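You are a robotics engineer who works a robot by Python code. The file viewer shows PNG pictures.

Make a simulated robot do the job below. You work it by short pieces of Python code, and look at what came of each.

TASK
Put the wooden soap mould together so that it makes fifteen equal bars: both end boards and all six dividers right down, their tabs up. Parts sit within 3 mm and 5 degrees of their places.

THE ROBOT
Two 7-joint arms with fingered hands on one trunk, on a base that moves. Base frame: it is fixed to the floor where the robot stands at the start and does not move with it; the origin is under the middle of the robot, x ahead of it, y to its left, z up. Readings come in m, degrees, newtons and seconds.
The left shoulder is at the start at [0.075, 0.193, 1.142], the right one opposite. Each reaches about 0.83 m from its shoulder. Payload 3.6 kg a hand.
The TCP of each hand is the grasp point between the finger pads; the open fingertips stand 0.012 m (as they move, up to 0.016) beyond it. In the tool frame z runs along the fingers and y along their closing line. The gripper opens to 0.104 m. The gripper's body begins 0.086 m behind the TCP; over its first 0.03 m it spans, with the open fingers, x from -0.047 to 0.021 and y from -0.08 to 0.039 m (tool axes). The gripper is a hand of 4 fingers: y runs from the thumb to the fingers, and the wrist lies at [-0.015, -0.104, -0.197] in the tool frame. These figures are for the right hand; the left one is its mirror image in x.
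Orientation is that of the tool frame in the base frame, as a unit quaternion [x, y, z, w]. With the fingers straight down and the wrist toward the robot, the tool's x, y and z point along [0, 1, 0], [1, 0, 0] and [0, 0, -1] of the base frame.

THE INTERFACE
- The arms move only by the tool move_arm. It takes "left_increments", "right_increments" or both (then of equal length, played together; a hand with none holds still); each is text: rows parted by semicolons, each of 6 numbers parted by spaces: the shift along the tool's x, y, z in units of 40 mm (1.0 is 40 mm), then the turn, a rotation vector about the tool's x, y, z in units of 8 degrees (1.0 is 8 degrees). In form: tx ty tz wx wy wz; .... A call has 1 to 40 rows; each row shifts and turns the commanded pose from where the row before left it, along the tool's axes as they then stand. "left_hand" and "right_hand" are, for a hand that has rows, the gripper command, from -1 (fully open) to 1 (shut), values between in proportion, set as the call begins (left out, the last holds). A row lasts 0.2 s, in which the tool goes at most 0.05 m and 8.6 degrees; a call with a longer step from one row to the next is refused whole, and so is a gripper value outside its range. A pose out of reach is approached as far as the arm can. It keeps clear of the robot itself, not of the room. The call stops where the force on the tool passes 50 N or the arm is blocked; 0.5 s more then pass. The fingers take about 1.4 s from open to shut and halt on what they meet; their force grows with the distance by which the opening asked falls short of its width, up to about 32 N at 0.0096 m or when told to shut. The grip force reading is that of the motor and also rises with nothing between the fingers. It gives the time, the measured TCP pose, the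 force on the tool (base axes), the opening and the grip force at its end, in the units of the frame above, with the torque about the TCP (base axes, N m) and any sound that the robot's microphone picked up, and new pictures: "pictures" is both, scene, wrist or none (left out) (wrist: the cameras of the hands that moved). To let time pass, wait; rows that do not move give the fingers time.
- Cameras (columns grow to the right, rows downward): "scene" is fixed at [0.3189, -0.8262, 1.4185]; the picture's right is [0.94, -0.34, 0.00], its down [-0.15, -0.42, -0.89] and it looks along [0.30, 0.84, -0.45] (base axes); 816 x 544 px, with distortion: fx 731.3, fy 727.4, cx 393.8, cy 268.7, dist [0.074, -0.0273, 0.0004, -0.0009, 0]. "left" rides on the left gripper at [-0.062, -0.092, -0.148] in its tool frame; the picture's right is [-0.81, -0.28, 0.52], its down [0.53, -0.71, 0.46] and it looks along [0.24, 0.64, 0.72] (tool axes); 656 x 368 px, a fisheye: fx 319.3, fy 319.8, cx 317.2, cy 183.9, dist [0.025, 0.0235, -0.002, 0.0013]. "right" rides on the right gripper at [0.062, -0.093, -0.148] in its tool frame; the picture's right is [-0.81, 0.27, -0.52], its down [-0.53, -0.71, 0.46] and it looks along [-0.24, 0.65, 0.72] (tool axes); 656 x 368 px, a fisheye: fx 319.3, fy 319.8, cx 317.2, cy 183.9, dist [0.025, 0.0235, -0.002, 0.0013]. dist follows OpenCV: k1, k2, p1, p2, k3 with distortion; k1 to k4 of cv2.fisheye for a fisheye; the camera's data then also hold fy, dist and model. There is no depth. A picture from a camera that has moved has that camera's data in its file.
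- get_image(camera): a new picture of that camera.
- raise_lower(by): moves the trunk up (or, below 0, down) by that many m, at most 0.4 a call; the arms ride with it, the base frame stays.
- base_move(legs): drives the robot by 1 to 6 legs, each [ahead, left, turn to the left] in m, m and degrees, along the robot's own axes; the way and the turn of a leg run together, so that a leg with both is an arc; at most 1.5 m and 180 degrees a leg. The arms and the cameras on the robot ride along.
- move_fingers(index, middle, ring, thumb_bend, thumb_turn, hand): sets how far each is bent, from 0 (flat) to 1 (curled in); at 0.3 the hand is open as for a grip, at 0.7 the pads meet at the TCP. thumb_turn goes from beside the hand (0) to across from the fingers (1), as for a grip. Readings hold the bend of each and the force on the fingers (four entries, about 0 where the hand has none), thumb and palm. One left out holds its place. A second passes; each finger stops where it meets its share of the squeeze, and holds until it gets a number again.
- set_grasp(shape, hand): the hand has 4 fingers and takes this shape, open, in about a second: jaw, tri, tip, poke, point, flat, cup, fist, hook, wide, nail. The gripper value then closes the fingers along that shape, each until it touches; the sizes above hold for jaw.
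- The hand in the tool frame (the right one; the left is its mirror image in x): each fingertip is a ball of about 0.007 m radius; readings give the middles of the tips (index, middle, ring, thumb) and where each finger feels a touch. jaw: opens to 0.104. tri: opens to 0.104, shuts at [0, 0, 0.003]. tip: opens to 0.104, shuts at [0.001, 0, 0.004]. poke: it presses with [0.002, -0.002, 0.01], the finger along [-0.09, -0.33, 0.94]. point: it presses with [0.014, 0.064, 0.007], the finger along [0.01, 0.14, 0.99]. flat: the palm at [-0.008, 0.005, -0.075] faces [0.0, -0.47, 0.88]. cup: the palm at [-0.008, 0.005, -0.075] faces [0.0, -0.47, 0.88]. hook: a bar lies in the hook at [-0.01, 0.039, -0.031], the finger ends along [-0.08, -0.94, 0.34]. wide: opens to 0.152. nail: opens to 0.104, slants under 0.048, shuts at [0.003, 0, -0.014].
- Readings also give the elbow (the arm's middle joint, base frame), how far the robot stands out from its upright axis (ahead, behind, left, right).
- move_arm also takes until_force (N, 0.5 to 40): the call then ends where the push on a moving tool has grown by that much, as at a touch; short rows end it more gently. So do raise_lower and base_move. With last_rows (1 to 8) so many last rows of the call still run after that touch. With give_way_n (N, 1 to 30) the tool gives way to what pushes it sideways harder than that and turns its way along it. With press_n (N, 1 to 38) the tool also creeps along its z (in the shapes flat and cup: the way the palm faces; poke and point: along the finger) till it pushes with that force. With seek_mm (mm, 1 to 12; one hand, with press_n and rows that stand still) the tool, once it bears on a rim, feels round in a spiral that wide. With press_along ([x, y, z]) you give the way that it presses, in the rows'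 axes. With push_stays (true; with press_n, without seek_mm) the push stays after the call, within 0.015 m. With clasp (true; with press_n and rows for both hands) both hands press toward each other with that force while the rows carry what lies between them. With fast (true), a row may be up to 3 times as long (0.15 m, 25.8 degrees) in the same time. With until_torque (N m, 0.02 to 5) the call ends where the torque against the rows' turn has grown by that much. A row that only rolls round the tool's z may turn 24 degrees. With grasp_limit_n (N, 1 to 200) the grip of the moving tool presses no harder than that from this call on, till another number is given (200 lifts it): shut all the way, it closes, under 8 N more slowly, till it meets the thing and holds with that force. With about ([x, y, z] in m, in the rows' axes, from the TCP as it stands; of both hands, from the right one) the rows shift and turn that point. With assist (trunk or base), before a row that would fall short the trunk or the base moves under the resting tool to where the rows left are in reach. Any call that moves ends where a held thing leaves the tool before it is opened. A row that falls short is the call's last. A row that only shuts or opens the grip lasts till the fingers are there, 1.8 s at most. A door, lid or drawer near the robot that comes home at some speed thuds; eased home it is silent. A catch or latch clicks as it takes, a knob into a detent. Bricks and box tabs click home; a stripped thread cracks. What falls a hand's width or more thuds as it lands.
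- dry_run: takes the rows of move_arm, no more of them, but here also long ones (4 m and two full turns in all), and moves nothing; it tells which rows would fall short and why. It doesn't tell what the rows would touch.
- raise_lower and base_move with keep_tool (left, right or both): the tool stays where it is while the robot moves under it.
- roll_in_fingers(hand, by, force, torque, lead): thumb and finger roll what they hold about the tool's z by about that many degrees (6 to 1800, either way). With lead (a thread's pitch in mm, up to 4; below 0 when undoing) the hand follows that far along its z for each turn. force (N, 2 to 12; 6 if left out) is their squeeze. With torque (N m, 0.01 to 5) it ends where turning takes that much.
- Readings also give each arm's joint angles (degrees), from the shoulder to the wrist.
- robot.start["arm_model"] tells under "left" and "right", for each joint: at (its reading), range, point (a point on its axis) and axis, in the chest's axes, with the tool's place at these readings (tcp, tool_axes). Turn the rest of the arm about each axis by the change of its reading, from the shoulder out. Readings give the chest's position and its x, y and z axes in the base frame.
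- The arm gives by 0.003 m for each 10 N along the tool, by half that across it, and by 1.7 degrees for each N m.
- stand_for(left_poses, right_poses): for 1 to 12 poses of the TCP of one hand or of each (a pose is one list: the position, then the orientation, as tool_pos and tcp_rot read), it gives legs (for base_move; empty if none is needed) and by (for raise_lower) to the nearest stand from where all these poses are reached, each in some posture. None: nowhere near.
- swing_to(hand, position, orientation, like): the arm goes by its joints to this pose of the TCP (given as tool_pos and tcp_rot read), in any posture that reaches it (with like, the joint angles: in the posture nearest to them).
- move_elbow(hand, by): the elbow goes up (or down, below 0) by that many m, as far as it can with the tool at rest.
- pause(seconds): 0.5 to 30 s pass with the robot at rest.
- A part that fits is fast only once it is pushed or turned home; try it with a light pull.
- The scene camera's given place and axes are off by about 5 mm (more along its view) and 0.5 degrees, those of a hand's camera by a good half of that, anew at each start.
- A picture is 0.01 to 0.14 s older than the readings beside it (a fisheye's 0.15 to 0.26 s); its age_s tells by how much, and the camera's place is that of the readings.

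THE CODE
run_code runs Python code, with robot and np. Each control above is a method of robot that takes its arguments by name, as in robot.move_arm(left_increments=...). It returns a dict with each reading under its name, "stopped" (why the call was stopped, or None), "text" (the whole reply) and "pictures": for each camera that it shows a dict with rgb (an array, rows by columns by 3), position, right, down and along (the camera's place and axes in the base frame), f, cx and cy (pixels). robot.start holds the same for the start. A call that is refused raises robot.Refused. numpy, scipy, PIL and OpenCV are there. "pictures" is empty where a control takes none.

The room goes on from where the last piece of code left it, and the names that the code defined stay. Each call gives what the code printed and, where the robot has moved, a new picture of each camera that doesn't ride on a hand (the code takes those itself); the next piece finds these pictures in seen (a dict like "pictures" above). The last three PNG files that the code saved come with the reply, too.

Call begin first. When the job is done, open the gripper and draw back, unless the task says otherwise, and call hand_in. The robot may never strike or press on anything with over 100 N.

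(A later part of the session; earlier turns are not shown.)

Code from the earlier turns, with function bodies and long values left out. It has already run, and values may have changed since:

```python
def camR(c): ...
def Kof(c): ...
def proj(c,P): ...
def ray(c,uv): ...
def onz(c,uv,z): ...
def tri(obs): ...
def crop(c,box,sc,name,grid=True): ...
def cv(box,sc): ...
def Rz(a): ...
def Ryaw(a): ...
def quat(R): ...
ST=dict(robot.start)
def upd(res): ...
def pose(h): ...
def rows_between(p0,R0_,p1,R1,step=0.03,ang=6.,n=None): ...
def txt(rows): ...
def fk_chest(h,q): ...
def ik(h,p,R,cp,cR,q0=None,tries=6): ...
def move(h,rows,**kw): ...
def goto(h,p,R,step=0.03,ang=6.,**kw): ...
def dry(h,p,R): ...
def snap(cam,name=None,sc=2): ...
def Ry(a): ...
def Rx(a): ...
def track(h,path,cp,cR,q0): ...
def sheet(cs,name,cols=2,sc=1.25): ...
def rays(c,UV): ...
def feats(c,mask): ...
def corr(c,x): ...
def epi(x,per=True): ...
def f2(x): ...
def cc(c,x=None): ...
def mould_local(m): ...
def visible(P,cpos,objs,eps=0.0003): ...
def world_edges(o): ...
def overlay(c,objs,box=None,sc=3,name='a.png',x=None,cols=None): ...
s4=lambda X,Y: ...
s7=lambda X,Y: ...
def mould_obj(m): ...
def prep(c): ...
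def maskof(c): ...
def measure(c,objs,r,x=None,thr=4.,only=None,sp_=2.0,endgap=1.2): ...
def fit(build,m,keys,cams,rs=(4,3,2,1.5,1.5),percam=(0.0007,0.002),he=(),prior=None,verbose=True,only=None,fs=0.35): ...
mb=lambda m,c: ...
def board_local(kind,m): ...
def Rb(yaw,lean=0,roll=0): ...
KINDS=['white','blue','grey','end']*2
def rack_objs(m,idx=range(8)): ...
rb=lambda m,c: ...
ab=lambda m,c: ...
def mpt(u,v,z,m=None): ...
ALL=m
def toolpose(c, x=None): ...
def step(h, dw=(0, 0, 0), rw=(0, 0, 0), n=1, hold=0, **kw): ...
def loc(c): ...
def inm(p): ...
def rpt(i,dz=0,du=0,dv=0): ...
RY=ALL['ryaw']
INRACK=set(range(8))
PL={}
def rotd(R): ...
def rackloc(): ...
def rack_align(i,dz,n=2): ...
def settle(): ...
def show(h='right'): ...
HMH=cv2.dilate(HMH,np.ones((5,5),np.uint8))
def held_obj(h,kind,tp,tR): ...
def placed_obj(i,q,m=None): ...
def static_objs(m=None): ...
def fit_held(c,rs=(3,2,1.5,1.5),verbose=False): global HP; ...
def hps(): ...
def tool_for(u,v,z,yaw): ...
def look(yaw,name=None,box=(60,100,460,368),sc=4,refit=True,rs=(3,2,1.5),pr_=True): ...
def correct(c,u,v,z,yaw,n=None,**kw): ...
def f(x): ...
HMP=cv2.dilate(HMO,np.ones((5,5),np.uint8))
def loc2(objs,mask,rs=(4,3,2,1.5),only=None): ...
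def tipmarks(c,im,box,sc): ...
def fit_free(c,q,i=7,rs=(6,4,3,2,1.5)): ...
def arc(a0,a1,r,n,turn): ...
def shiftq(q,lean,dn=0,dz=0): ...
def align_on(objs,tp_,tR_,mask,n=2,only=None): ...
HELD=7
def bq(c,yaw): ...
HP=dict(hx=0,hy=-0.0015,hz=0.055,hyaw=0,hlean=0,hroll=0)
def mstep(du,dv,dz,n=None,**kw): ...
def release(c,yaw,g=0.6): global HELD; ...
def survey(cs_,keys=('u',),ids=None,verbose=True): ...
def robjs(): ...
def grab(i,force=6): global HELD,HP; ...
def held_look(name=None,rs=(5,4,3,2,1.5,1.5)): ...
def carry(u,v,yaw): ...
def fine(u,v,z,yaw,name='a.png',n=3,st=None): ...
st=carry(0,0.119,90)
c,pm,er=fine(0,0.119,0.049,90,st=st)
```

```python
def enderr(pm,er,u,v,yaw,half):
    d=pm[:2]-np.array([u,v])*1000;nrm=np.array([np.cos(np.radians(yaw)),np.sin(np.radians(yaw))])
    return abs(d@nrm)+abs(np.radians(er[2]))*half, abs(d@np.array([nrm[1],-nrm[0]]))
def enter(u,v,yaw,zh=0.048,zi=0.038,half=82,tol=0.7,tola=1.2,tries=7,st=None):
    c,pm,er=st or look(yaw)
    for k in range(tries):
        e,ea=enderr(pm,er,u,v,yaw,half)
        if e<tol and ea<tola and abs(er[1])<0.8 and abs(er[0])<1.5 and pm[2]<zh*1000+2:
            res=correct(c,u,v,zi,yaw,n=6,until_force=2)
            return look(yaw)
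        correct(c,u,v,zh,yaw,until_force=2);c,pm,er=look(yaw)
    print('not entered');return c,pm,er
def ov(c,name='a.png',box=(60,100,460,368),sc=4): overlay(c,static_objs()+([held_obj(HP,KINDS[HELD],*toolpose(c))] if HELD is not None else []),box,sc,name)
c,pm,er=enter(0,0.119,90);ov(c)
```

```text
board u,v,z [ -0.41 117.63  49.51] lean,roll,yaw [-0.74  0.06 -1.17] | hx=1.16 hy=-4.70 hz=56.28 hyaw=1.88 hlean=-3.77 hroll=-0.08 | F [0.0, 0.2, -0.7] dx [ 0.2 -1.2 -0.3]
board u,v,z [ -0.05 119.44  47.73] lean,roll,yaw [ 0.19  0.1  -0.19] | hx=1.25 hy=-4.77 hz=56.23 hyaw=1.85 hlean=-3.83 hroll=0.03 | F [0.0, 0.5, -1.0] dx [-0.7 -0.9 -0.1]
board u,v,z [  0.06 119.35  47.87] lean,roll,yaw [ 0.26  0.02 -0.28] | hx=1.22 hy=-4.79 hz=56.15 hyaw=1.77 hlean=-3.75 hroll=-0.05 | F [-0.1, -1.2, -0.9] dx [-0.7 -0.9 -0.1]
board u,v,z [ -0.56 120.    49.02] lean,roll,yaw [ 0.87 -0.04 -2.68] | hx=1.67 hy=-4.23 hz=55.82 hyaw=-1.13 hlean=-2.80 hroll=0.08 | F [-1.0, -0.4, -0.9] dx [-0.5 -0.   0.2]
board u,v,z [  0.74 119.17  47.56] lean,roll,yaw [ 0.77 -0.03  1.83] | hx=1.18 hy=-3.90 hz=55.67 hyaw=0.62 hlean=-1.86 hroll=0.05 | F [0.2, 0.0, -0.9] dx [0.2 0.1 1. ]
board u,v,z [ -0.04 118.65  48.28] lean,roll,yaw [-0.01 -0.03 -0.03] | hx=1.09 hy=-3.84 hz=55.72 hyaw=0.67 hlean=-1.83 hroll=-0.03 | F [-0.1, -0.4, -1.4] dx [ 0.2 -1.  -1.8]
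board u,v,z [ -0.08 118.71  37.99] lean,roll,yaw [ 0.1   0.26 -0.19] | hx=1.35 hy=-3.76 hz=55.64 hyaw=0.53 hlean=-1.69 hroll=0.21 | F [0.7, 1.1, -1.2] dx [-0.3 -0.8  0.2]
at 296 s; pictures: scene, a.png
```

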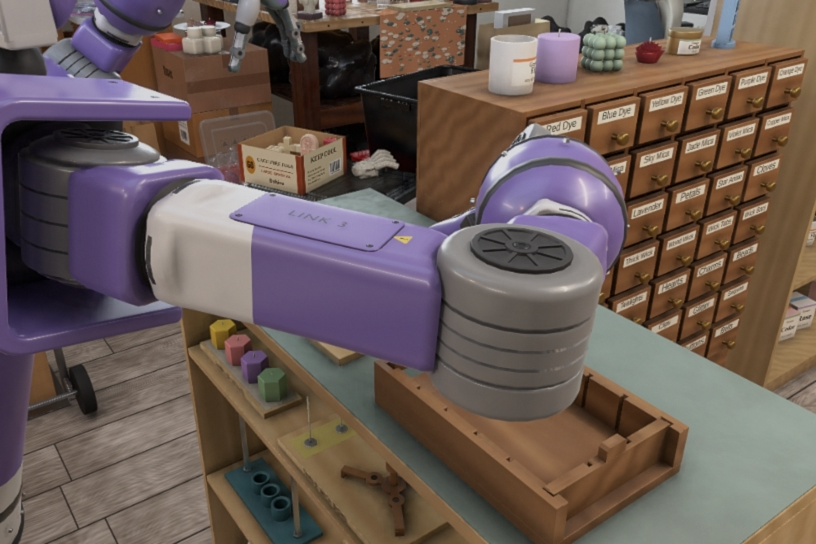

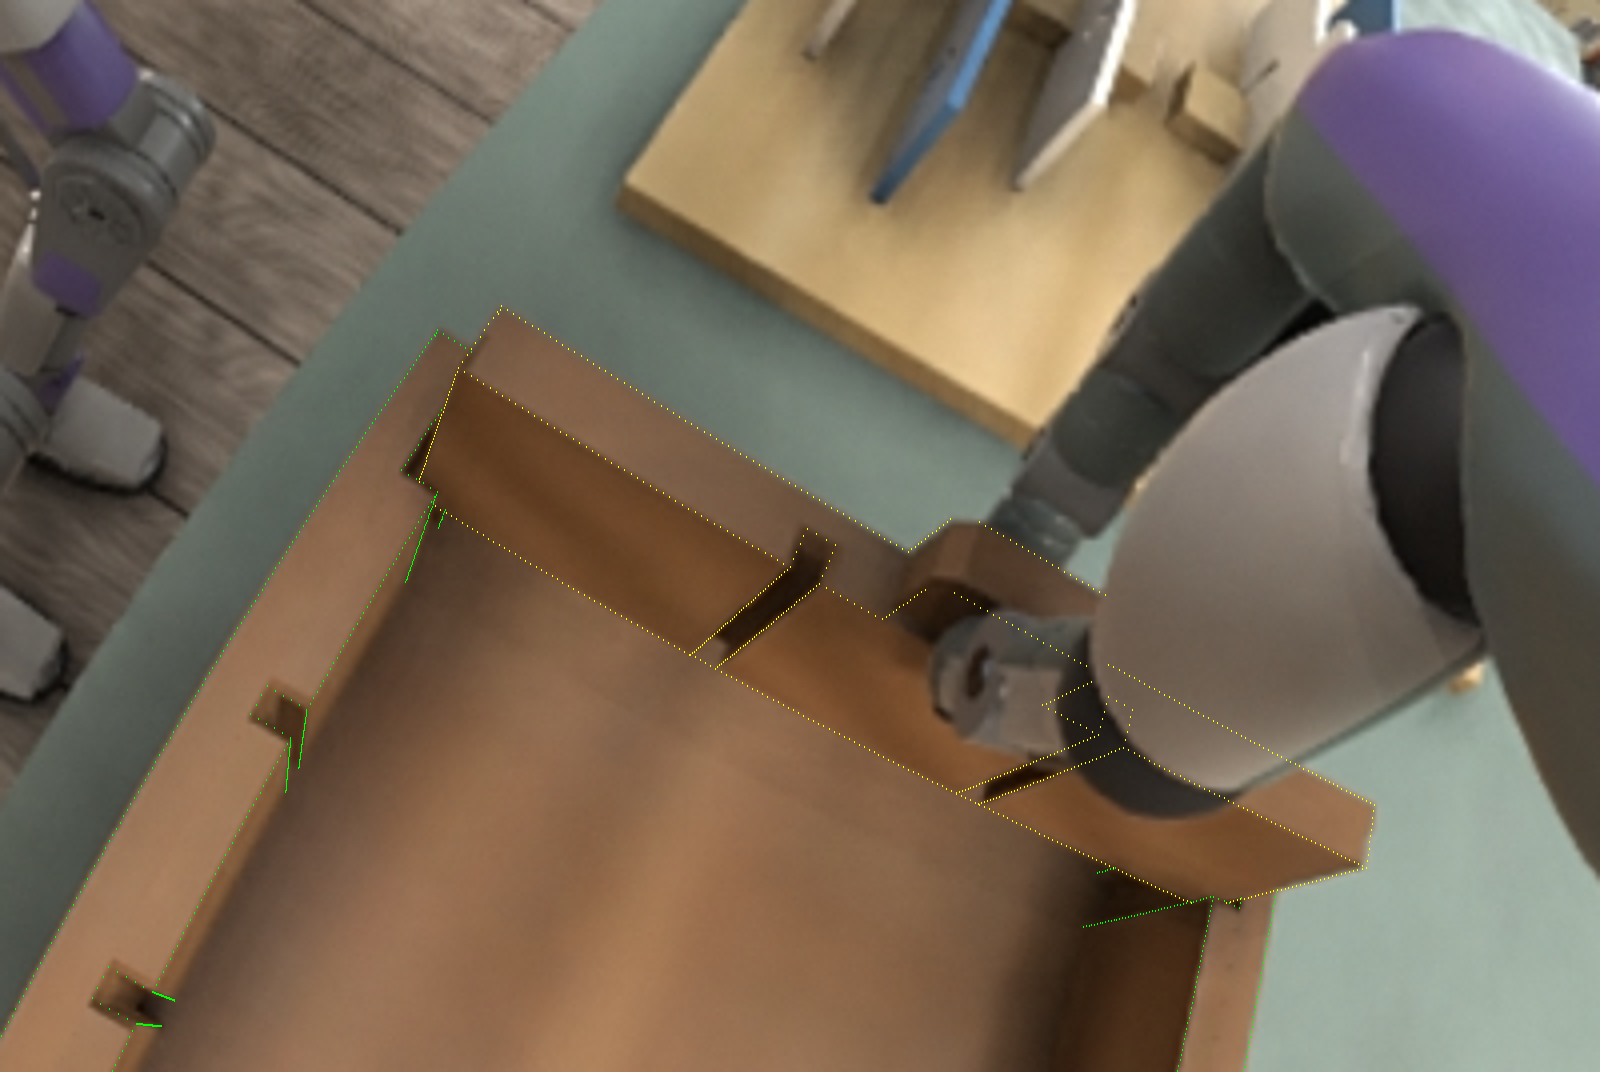

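```python
def seat(u,v,yaw,st):
    c,pm,er=st;al=np.array([np.sin(np.radians(yaw)),-np.cos(np.radians(yaw))])
    def along(pm): d=np.array([u,v])*1000-pm[:2];return al*(d@al)
    for zt in (20,4,2):
        a=along(pm);res=mstep(a[0],a[1],zt-pm[2],until_force=2.5);c,pm,er=look(yaw)
        if pm[2]>zt+2: print('held up');return c,pm,er
    if np.linalg.norm(along(pm))>0.45:
        a=along(pm);mstep(a[0],a[1],0);c,pm,er=look(yaw)
    res=mstep(0,0,-pm[2]-1.5,n=7,until_force=1.8)
    return look(yaw)
c,pm,er=seat(0,0.119,90,(c,pm,er))
if pm[2]<1 and abs(pm[0])<0.7:
    release(c,90)
    goto('right',mpt(0.0,0.03,0.11),Ryaw(40));c,_=loc2(static_objs(),HMP,only=[0])
    PL.update(survey([c],('u','v','z','yaw','lean','roll'),[3]))
ov(c,box=(0,30,400,368))
```

```text
board u,v,z [ -0.45 118.9   19.3 ] lean,roll,yaw [ 0.04  0.16 -0.15] | hx=1.27 hy=-3.80 hz=55.72 hyaw=0.54 hlean=-1.77 hroll=0.10 | F [0.5, 0.1, -0.8] dx [-1.1 -0.2 -0.1]
board u,v,z [ -0.17 118.68   5.46] lean,roll,yaw [ 0.08  0.28 -0.24] | hx=1.43 hy=-3.87 hz=55.52 hyaw=0.47 hlean=-1.75 hroll=0.21 | F [0.2, -0.3, -0.3] dx [-1.   0.6  1.3]
board u,v,z [  0.84 119.36   1.21] lean,roll,yaw [-0.19 -0.1  -0.2 ] | hx=0.93 hy=-3.95 hz=55.98 hyaw=0.49 hlean=-2.03 hroll=-0.17 | F [0.1, -0.5, -0.7] dx [-0.4 -0.3 -0.3]
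board u,v,z [  0.91 119.4    1.13] lean,roll,yaw [-0.24 -0.11 -0.22] | hx=0.89 hy=-3.90 hz=56.11 hyaw=0.48 hlean=-2.08 hroll=-0.18 | F [0.6, -0.1, 0.5] dx [-0.4 -0.3 -0.3]
STOPPED: stopped in row 7 (right hand): the force on the tool changed by as much as was asked; the commanded pose now lies on the row's line, as far along as the tool got
board u,v,z [  0.33 119.19   0.3 ] lean,roll,yaw [-0.21 -0.2  -0.14] | hx=0.85 hy=-3.99 hz=55.64 hyaw=0.55 hlean=-2.04 hroll=-0.31 | F [-0.2, 0.1, 0.5] dx [ 0.7 -0.1  0.5]
u_3=-0.01(0.39), v_3=119.26(0.19), z_3=0.60(0.57), yaw_3=90.22(0.11), lean_3=0.26(0.16), roll_3=-0.13(0.32)
n [877] med [0.12]
at 313 s; pictures: scene, a.png
```

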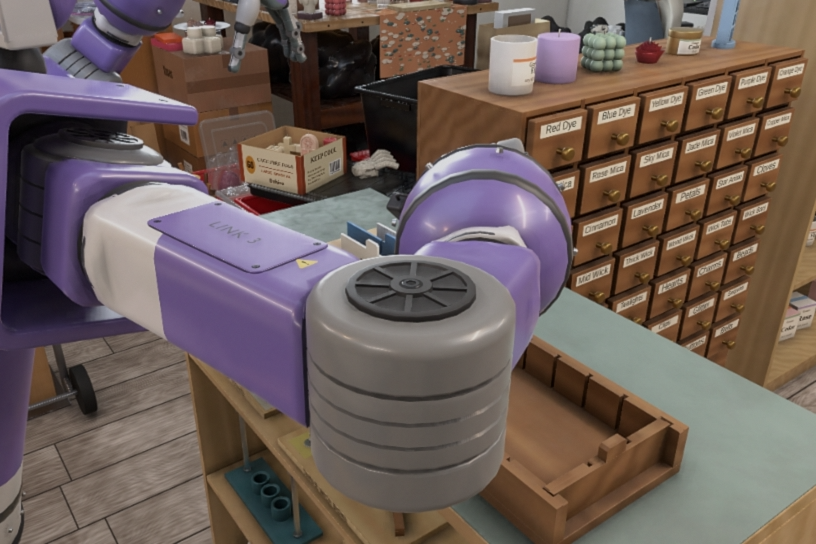

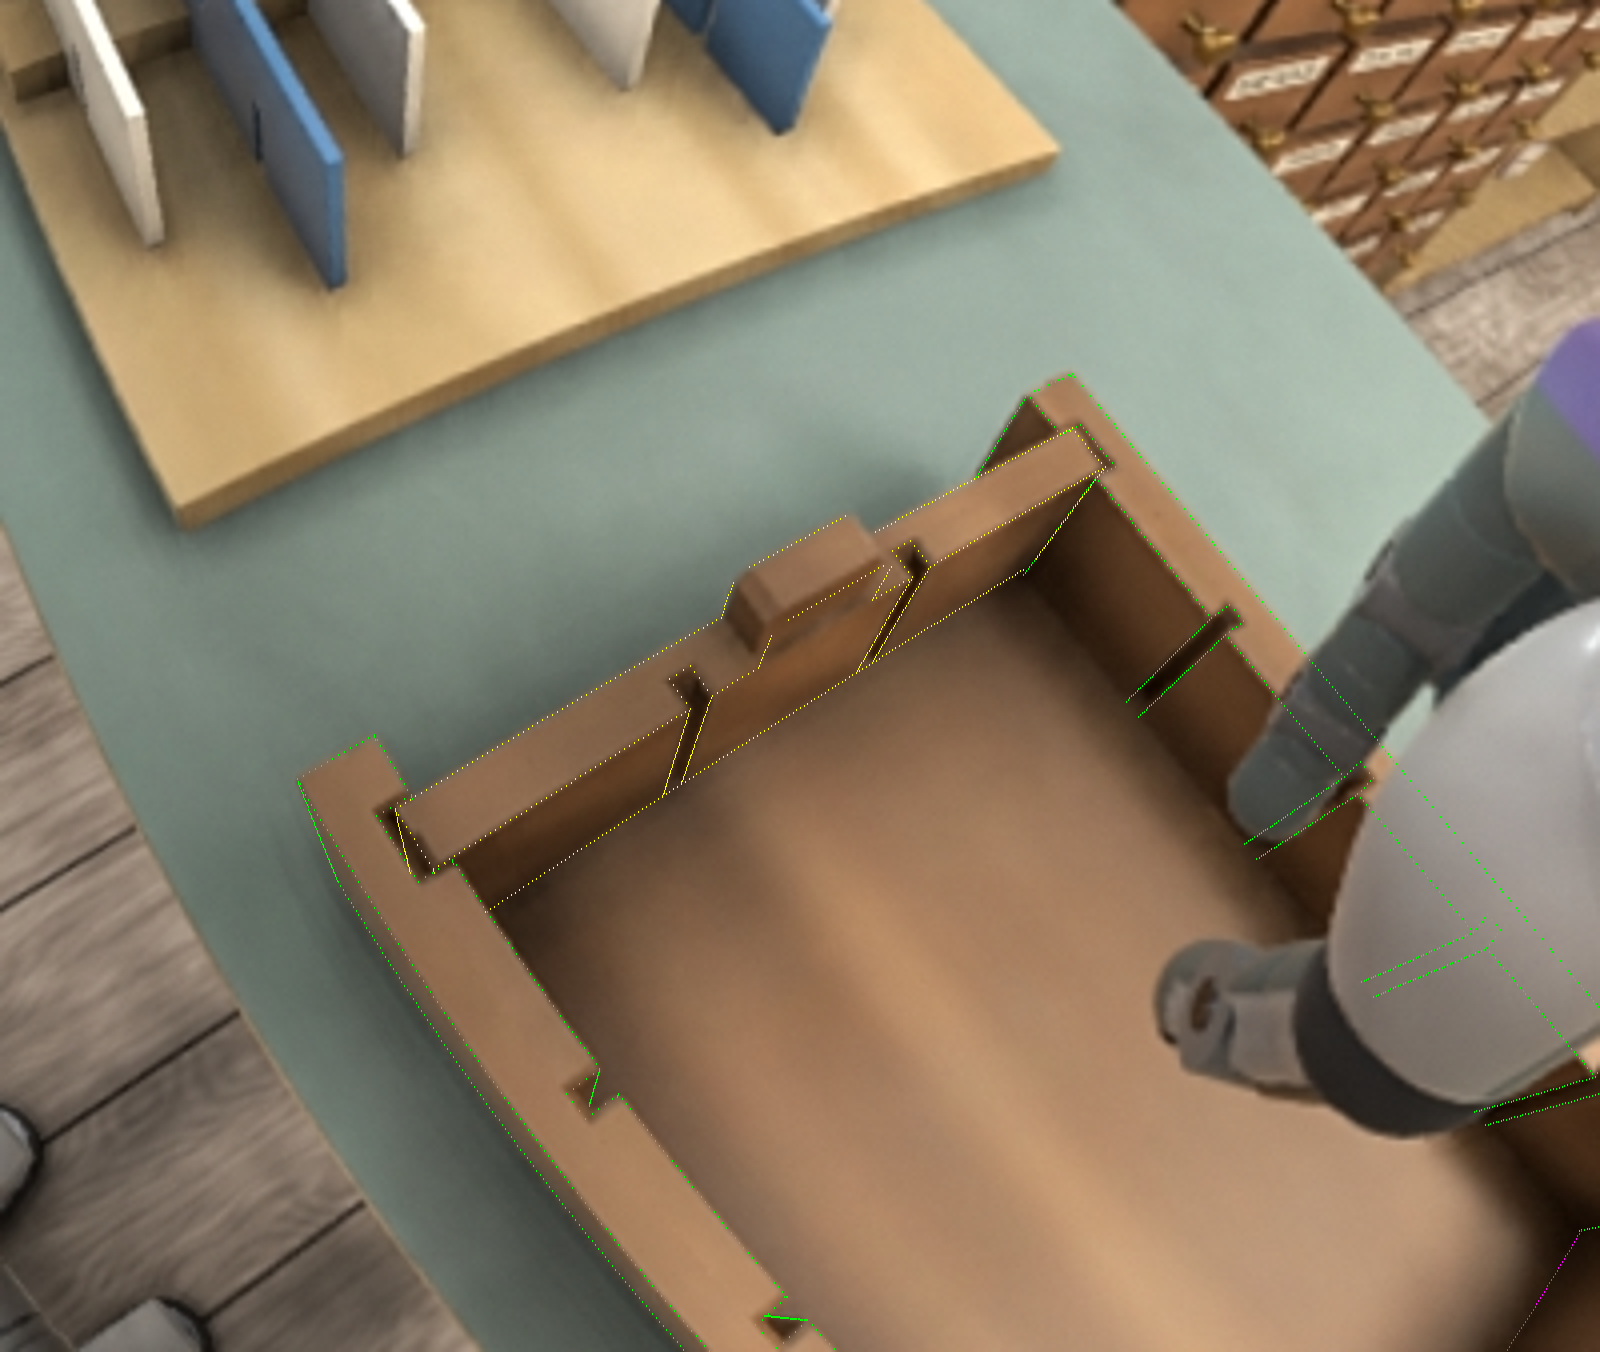

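```python
for i in PL: PL[i].update(z=0,roll=0)
def to_rack(i,g=0.7):
    p,R=pose('right')
    if p[2]<ALL['z']+0.1: step('right',(0,0,ALL['z']+0.105-p[2]),n=3)
    goto('right',rpt(i,0.115,0,-0.05),Ryaw(RY),right_hand=g)
    goto('right',rpt(i,0.078,0.001),Ryaw(RY))
    c=align_on(robjs(),rpt(i,0.075,0.001,0.0003),Ryaw(RY),HMP,3);return c
c=to_rack(6)
if grab(6):
    res=step('right',(0,0,0.006),n=3,until_force=3);held_look();settle();settle();held_look('a.png')
```

```text
err [-0.5  1.1 -2.4] [ 0.01  0.14 -0.39]
err [ 0.  -0.1 -0.4] [0.03 0.18 0.13]
tcp rel [ 0.9  0.5 55.6]
pos [0.6859, 0.1331, 0.9477] F [-0.6, -0.2, -0.1] M [0.01, -0.01, 0.01] w 0.0151 gf 0.0 ff [0.0, 0.1, 0.1, 0.1, 0.0, 0.0] tips [[0.0006, 0.0139, 0.0041], [-0.0089, -0.0035, -0.0474], [-0.0255, -0.0069, -0.0551], [0.0002, -0.0158, 0.0027]]
[[0.0013, 0.0017, 0.0038], None, None, [0.0004, -0.001, 0.0033]]
pos [0.686, 0.133, 0.9479] F [0.1, -0.8, -0.4] M [-0.03, 0.01, -0.04] w 0.0001 gf 6.1 ff [6.4, 0.0, 0.0, 0.0, 6.3, 0.0] tips [[0.0026, 0.0069, 0.0051], [-0.0087, -0.0032, -0.0553], [-0.0251, -0.0065, -0.0627], [0.0004, -0.0075, 0.003]]
324.9 hx=0.32 hy=-1.41 hz=55.95 hyaw=1.94 hlean=-1.38 hroll=0.52 [6.4, 0.1, 0.1, 0.1, 6.1, 0.0] [[0.0021, 0.0015, 0.0034], None, None, [0.0002, -0.0024, 0.0032]]
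326.7 hx=0.37 hy=-1.39 hz=56.15 hyaw=1.91 hlean=-1.38 hroll=0.29 [6.4, 0.0, 0.1, 0.0, 6.1, 0.0] [[0.002, 0.002, 0.0037], None, None, [0.0009, -0.0023, 0.0033]]
at 327 s; pictures: scene, a.png
```

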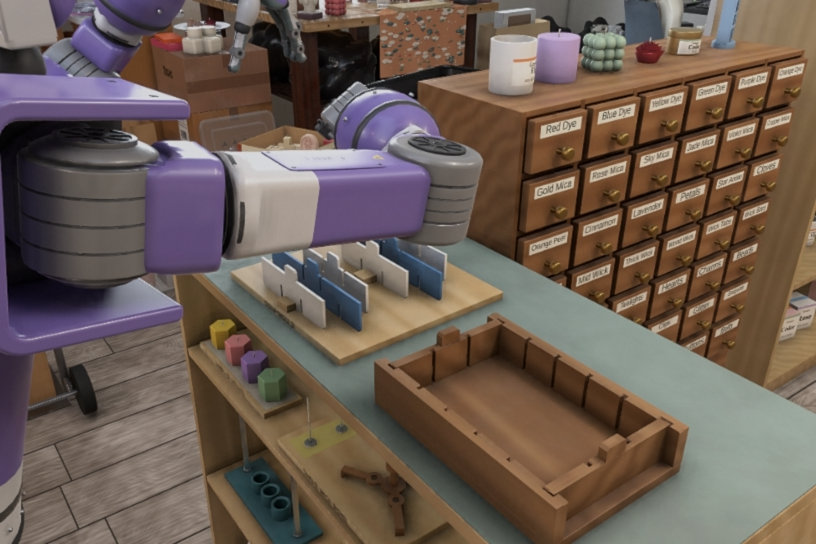

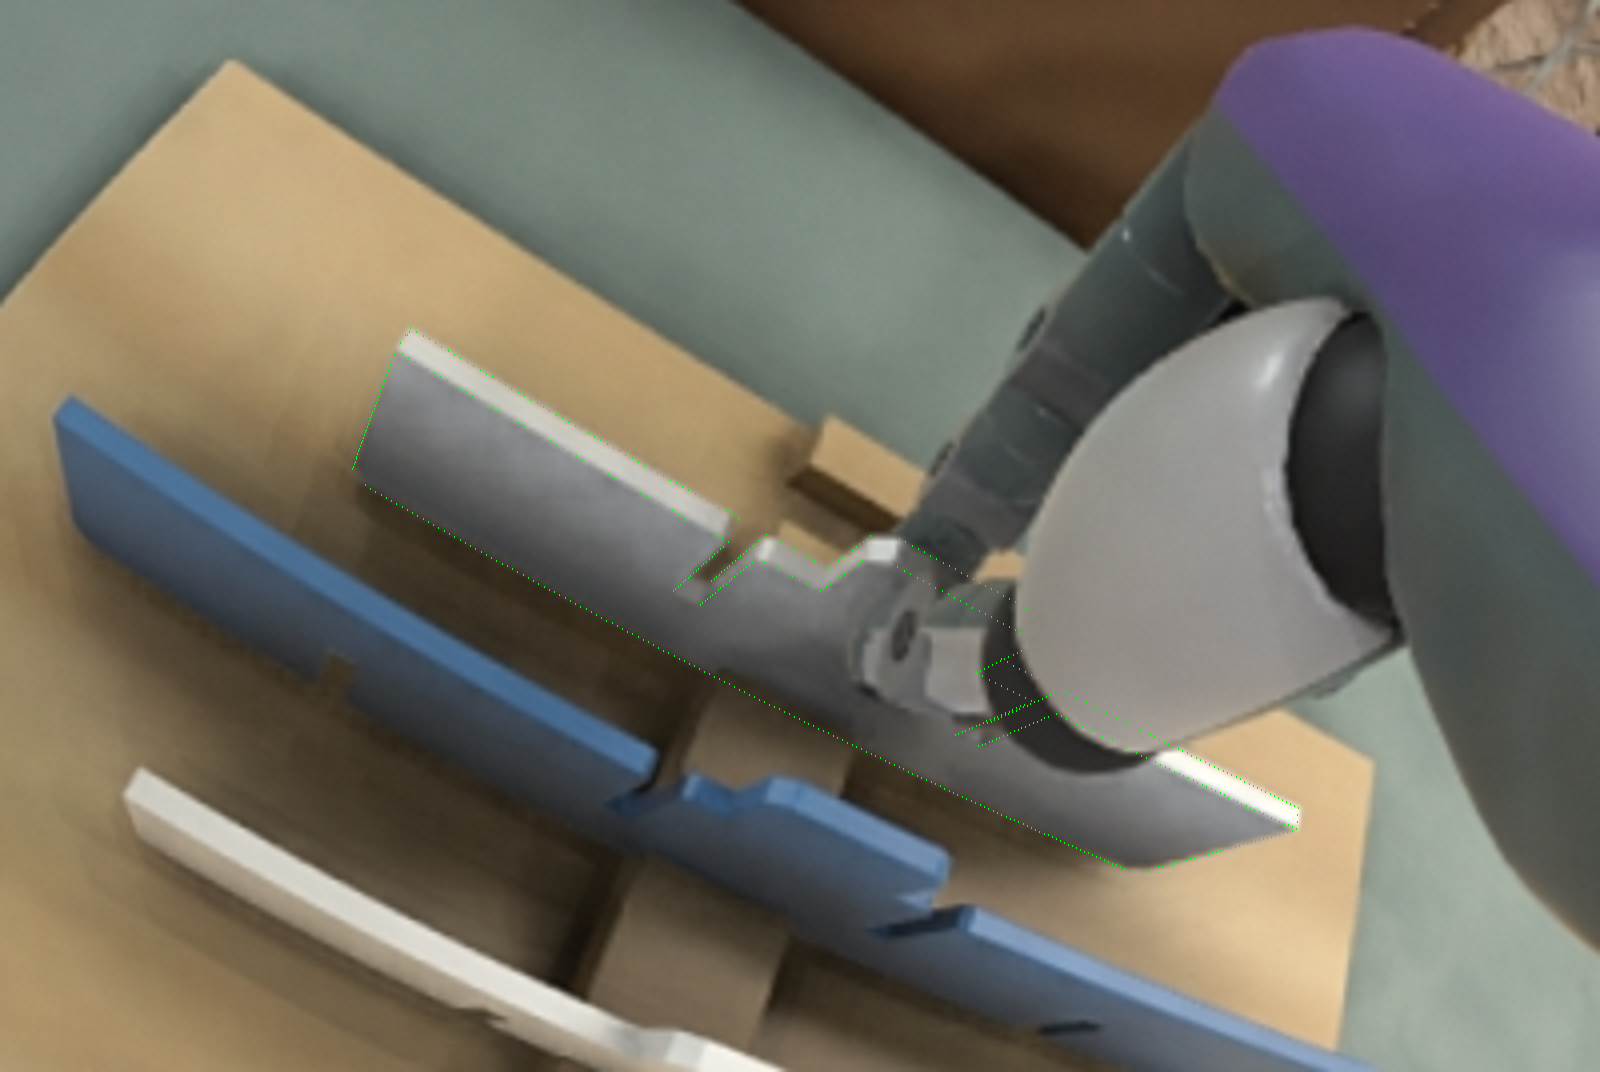

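```python
res=step('right',(0,0,0.014),n=5,until_force=3)
st=carry(0,0.069,90)
c,pm,er=enter(0,0.069,90,st=st);ov(c)
```

```text
330.7 hx=1.31 hy=-3.21 hz=55.68 hyaw=1.38 hlean=-2.98 hroll=0.86 [6.2, 0.0, 0.0, 0.0, 6.3, 0.0] [[0.0017, 0.0024, 0.0031], None, None, [0.0026, -0.0017, 0.004]]
[96.1, 80.3, -66.6, 108.2, 120.9, -71.2, -56.8]
board u,v,z [ 0.49 69.71 79.04] lean,roll,yaw [-0.55  0.05  0.96] | hx=1.13 hy=-3.53 hz=55.71 hyaw=2.21 hlean=-3.46 hroll=1.00 | F [-0.5, -0.1, -0.1] dx [-0.5  0.  -0.6]
board u,v,z [ 0.35 69.05 55.22] lean,roll,yaw [ 0.4   0.27 -0.05] | hx=1.18 hy=-3.58 hz=55.70 hyaw=2.24 hlean=-3.49 hroll=1.07 | F [0.0, 0.6, 0.4] dx [ 0.4 -0.1 -0.1]
board u,v,z [-0.05 68.62 47.75] lean,roll,yaw [-0.32  0.04 -0.01] | hx=1.18 hy=-3.56 hz=55.70 hyaw=2.25 hlean=-3.48 hroll=1.08 | F [0.6, -0.2, -0.4] dx [ 0.9 -0.3 -0.2]
board u,v,z [-0.07 68.5  38.22] lean,roll,yaw [ 0.11 -0.23 -0.01] | hx=1.24 hy=-3.53 hz=55.70 hyaw=2.21 hlean=-3.44 hroll=1.12 | F [0.6, -0.4, -0.1] dx [-0.6  0.1 -0.4]
at 342 s; pictures: scene, a.png
```

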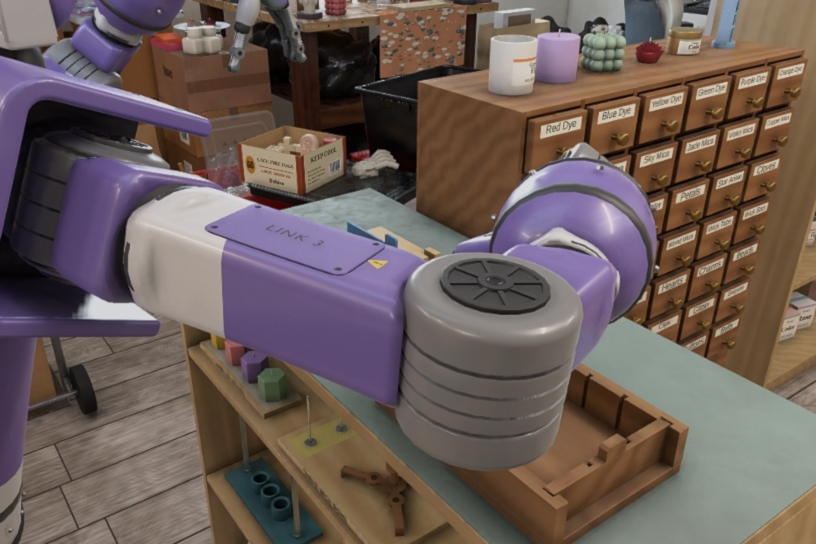

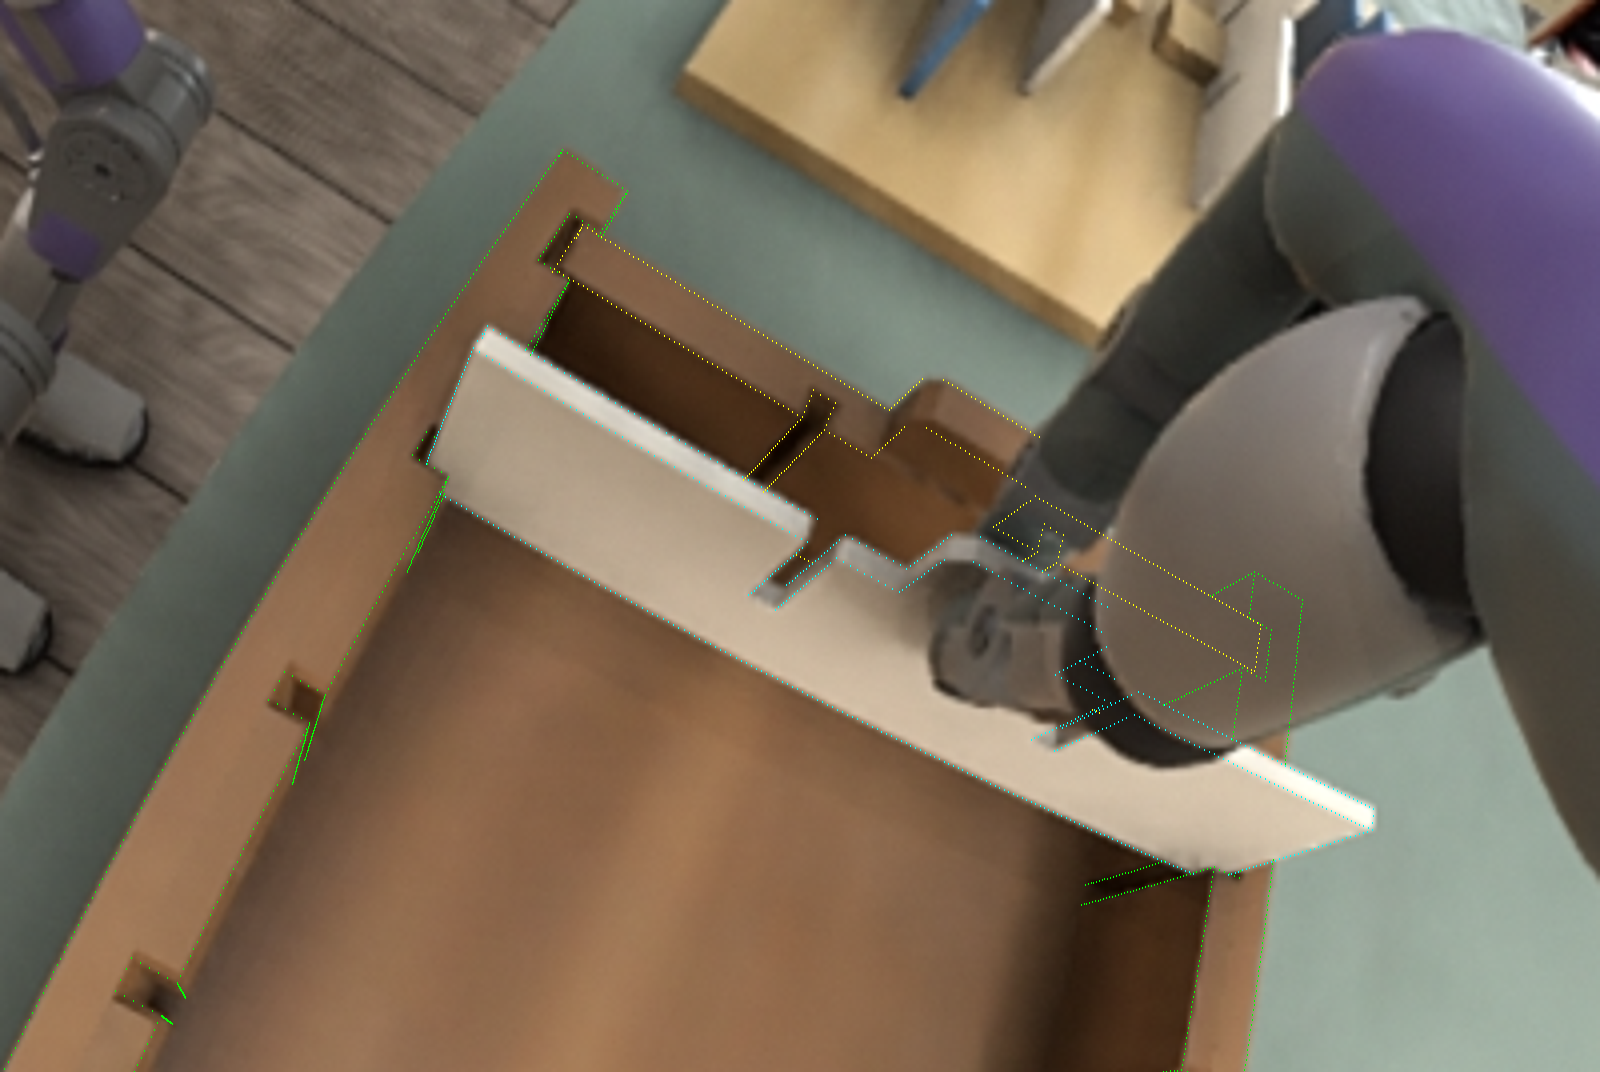

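```python
c,pm,er=seat(0,0.069,90,(c,pm,er))
if pm[2]<1 and abs(pm[0])<0.7:
    release(c,90,0.7)
    goto('right',mpt(0.0,0.0,0.11),Ryaw(40));c,_=loc2(static_objs(),HMP,only=[0])
    PL.update(survey([c],('u','v','z','yaw','lean','roll'),[6]))
    ov(c,box=(0,30,400,368))
    c=to_rack(2)
    if grab(2):
        res=step('right',(0,0,0.006),n=3,until_force=3);held_look();settle();settle();held_look('b.png')
```

```text
board u,v,z [ 0.03 68.57 19.53] lean,roll,yaw [ 0.19 -0.15 -0.  ] | hx=1.24 hy=-3.51 hz=55.66 hyaw=2.22 hlean=-3.41 hroll=1.14 | F [-0.1, -0.4, -0.1] dx [-0.4 -0.4  0.7]
board u,v,z [ 0.22 68.93  4.22] lean,roll,yaw [ 0.81  0.08 -0.08] | hx=1.04 hy=-3.35 hz=55.56 hyaw=2.12 hlean=-2.82 hroll=1.34 | F [0.3, -0.1, -0.5] dx [0.7 0.2 0.3]
board u,v,z [-0.37 69.31  2.5 ] lean,roll,yaw [ 1.43  0.07 -0.04] | hx=1.00 hy=-2.68 hz=55.43 hyaw=2.18 hlean=-2.22 hroll=1.32 | F [-0.3, 0.5, -0.5] dx [-0.1 -0.6  0.1]
STOPPED: stopped in row 5 (right hand): the force on the tool changed by as much as was asked; the commanded pose now lies on the row's line, as far along as the tool got
board u,v,z [-0.43 69.2   1.43] lean,roll,yaw [ 1.25  0.15 -0.05] | hx=1.06 hy=-3.03 hz=55.26 hyaw=2.16 hlean=-2.38 hroll=1.41 | F [0.0, 0.2, 0.5] dx [-0.2 -0.3 -0.9]
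at 350 s; pictures: scene
```

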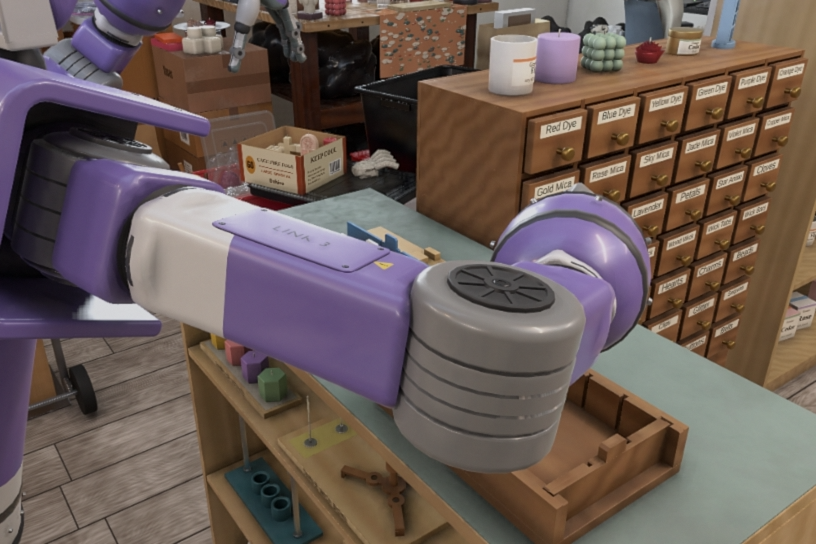

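```python
ov(c,'b.png')
release(c,90,0.7)
goto('right',mpt(0.0,0.0,0.11),Ryaw(40));c1,_=loc2(static_objs(),HMP,only=[0])
goto('right',mpt(0.01,0.02,0.10),Ryaw(10));c2,_=loc2(static_objs(),HMP,only=[0])
r_=survey([c1,c2],('u','v','z','yaw','lean','roll'),[6,3]);PL.update(r_)
ov(c1,box=(0,30,400,368))
```

```text
u_6=-0.18(0.23), v_6=69.39(0.06), z_6=0.97(0.30), yaw_6=90.11(0.04), lean_6=0.14(0.07), roll_6=-0.27(0.20), u_3=0.18(0.16), v_3=119.16(0.09), z_3=0.49(0.25), yaw_3=90.15(0.05), lean_3=0.34(0.10), roll_3=-0.28(0.17)
n [1293, 1237] med [0.12, 0.13]
at 360 s; pictures: scene, b.png, a.png
```

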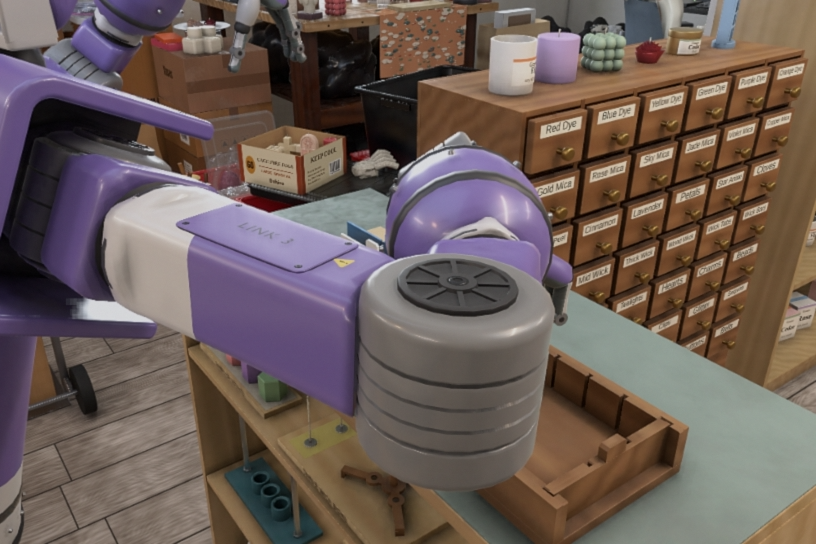

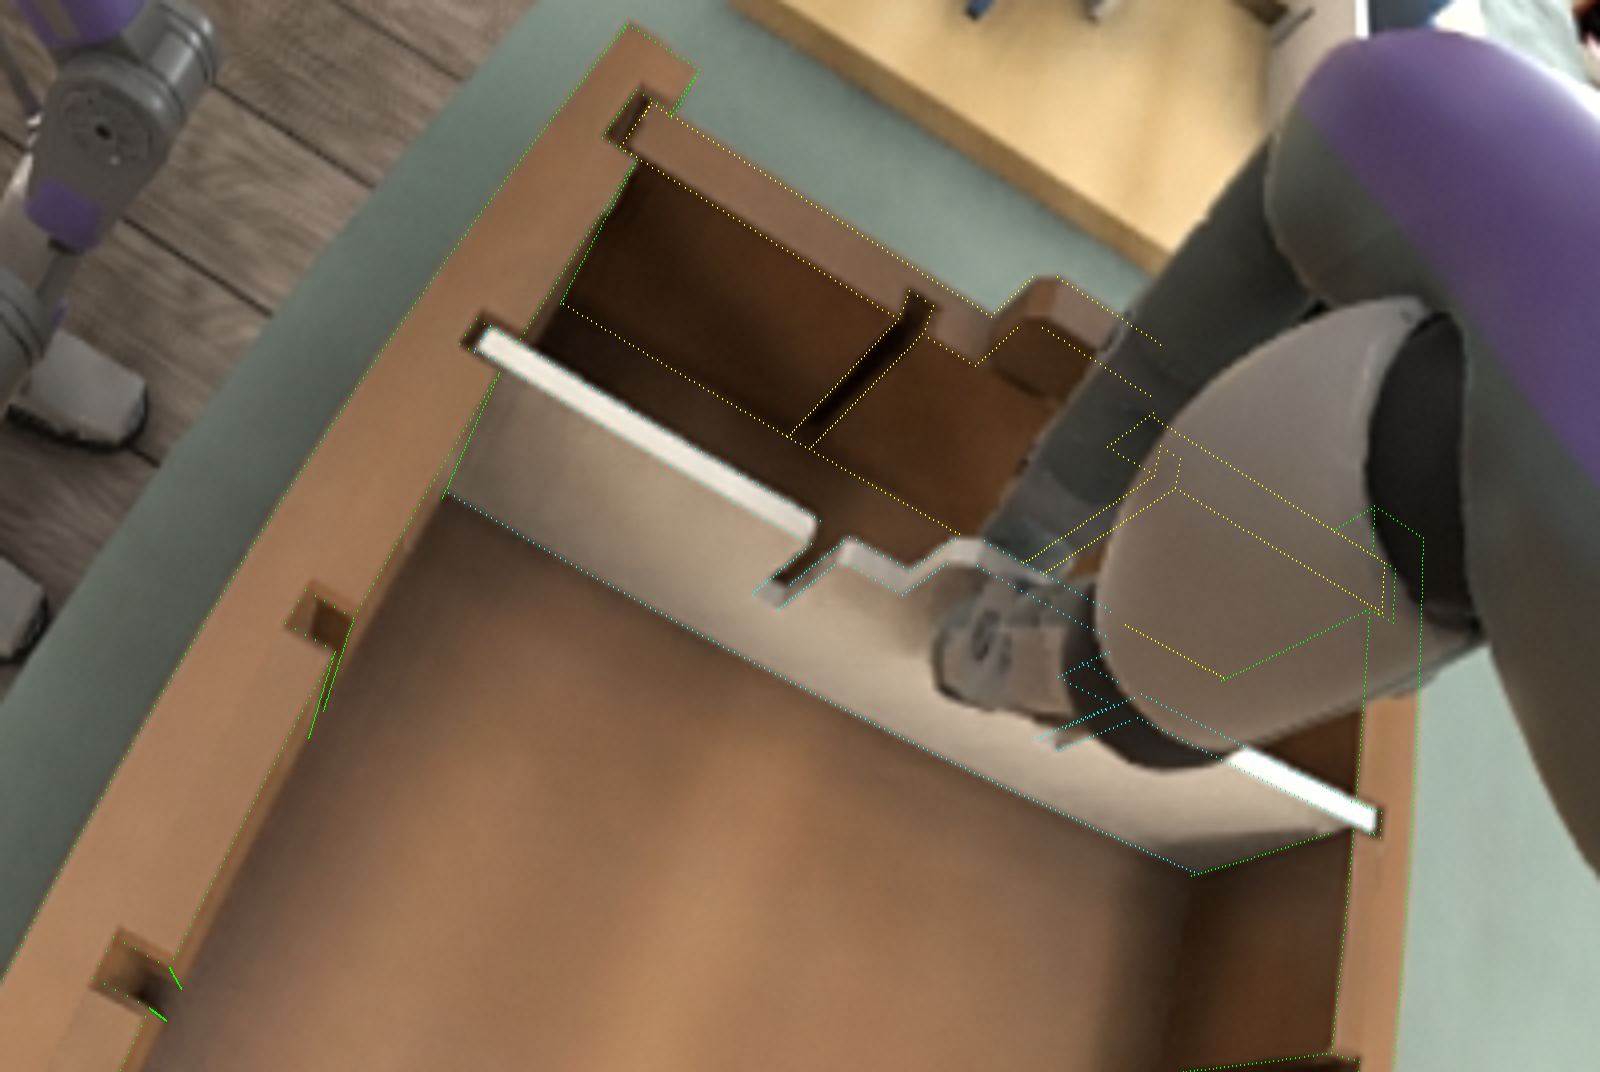

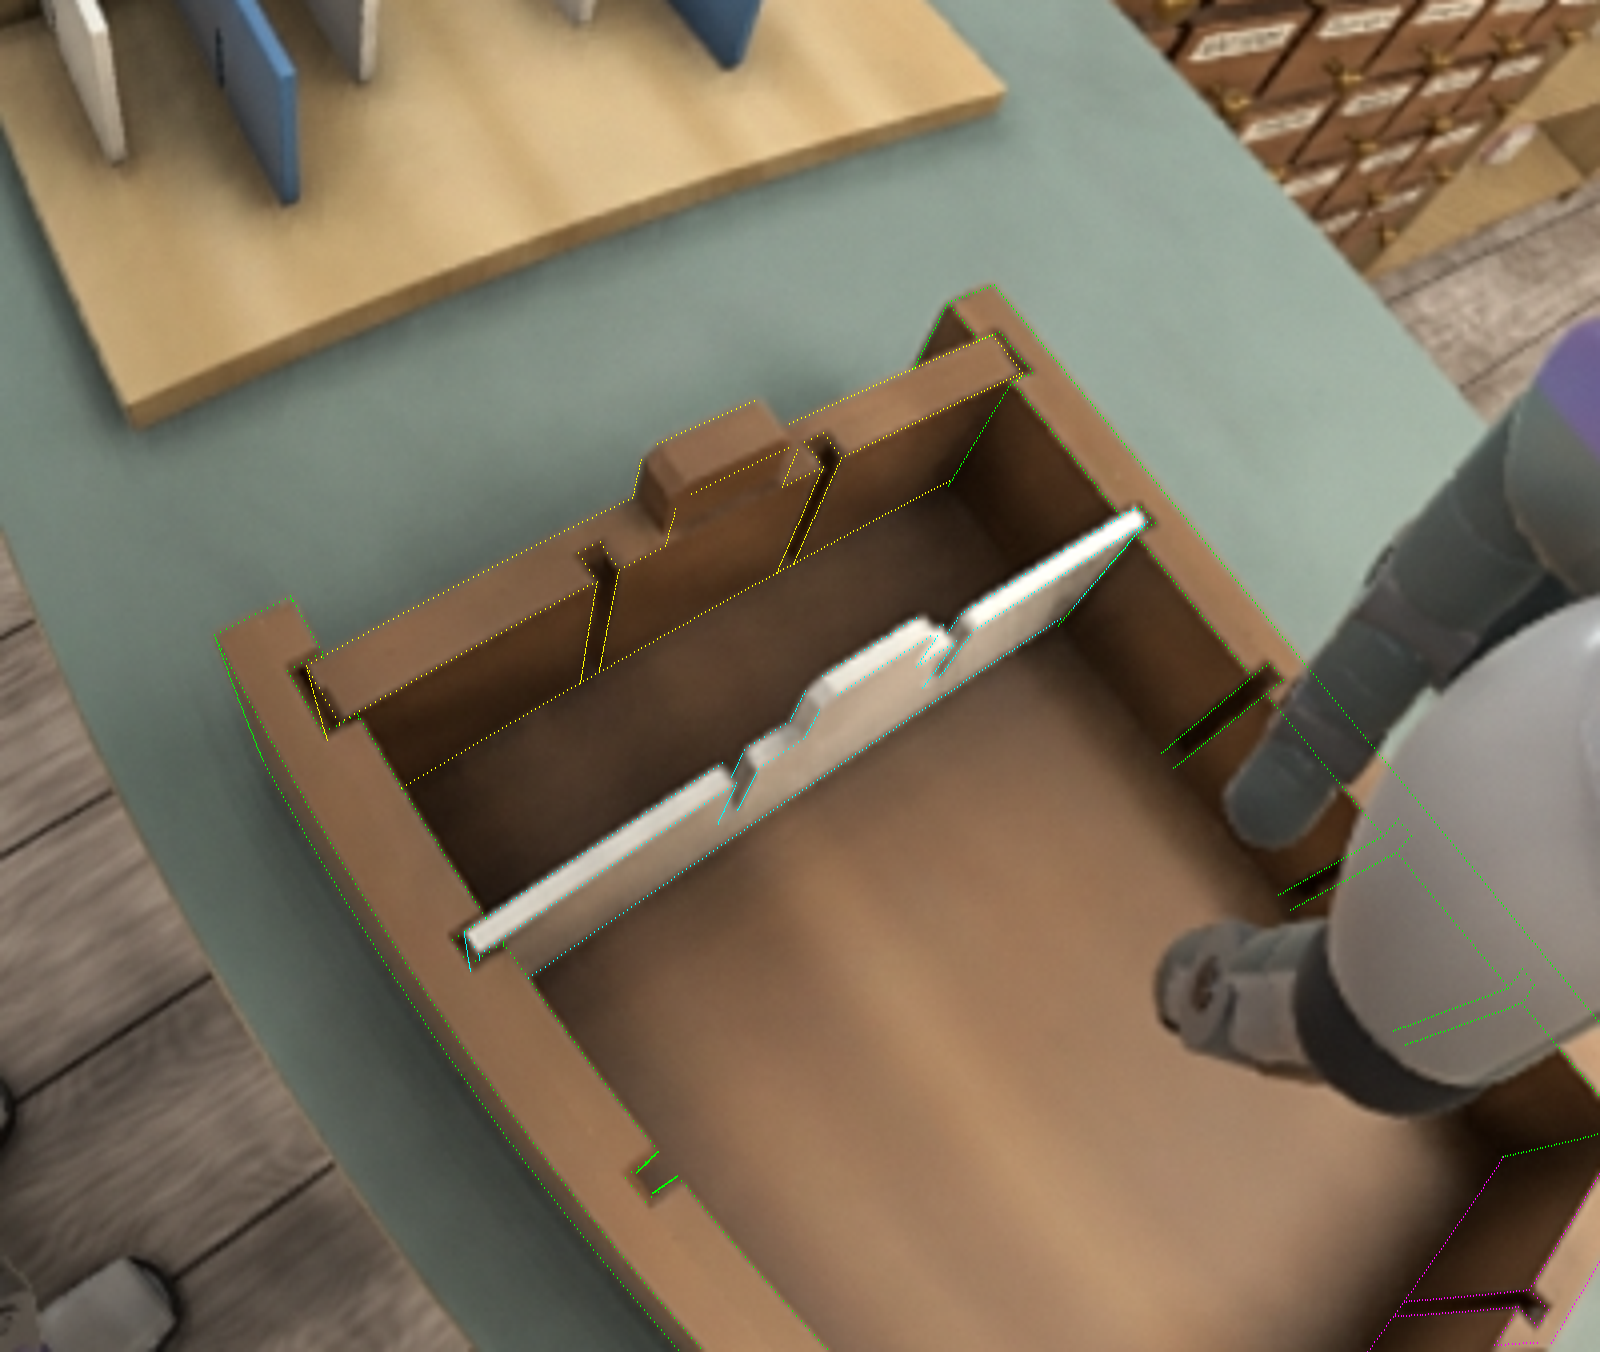

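```python
for i in PL: PL[i].update(z=0,roll=0)
c=to_rack(2)
if grab(2):
    res=step('right',(0,0,0.006),n=3,until_force=3);held_look();settle();settle();held_look('b.png')
```

```text
err [ 0.4 -2.  -2.4] [-0.03  0.35  0.12]
err [-0.5 -0.1 -0.2] [-0.21 -0.14  0.12]
tcp rel [ 1.7  0.4 56.3]
pos [0.5547, 0.0909, 0.9474] F [0.0, 0.1, 0.0] M [0.02, -0.04, 0.01] w 0.0148 gf 0.0 ff [0.0, 0.0, 0.0, 0.0, 0.1, 0.0] tips [[-0.0001, 0.015, 0.0042], [-0.0084, -0.0022, -0.048], [-0.0252, -0.0075, -0.0563], [0.0005, -0.0164, 0.0033]]
[[0.0011, 0.003, 0.0042], None, None, [0.0, -0.0011, 0.0042]]
pos [0.5548, 0.0908, 0.9474] F [0.1, -0.6, -0.2] M [0.0, -0.01, -0.01] w 0.0001 gf 6.2 ff [6.2, 0.1, 0.0, 0.0, 6.1, 0.0] tips [[0.0026, 0.0075, 0.0048], [-0.0078, -0.0025, -0.0555], [-0.0251, -0.0049, -0.0639], [0.0003, -0.0063, 0.0032]]
372.3 hx=-0.72 hy=-1.83 hz=56.20 hyaw=1.83 hlean=-1.81 hroll=0.05 [6.7, 0.1, 0.0, 0.1, 6.6, 0.1] [[0.0012, 0.0016, 0.0035], None, None, [-0.0001, -0.0021, 0.0031]]
374.1 hx=-0.68 hy=-1.79 hz=56.17 hyaw=1.83 hlean=-1.76 hroll=0.11 [6.7, 0.0, 0.1, 0.0, 6.6, 0.0] [[0.0013, 0.0021, 0.0044], None, None, [-0.0001, -0.0015, 0.0032]]
at 374 s; pictures: scene, b.png
```

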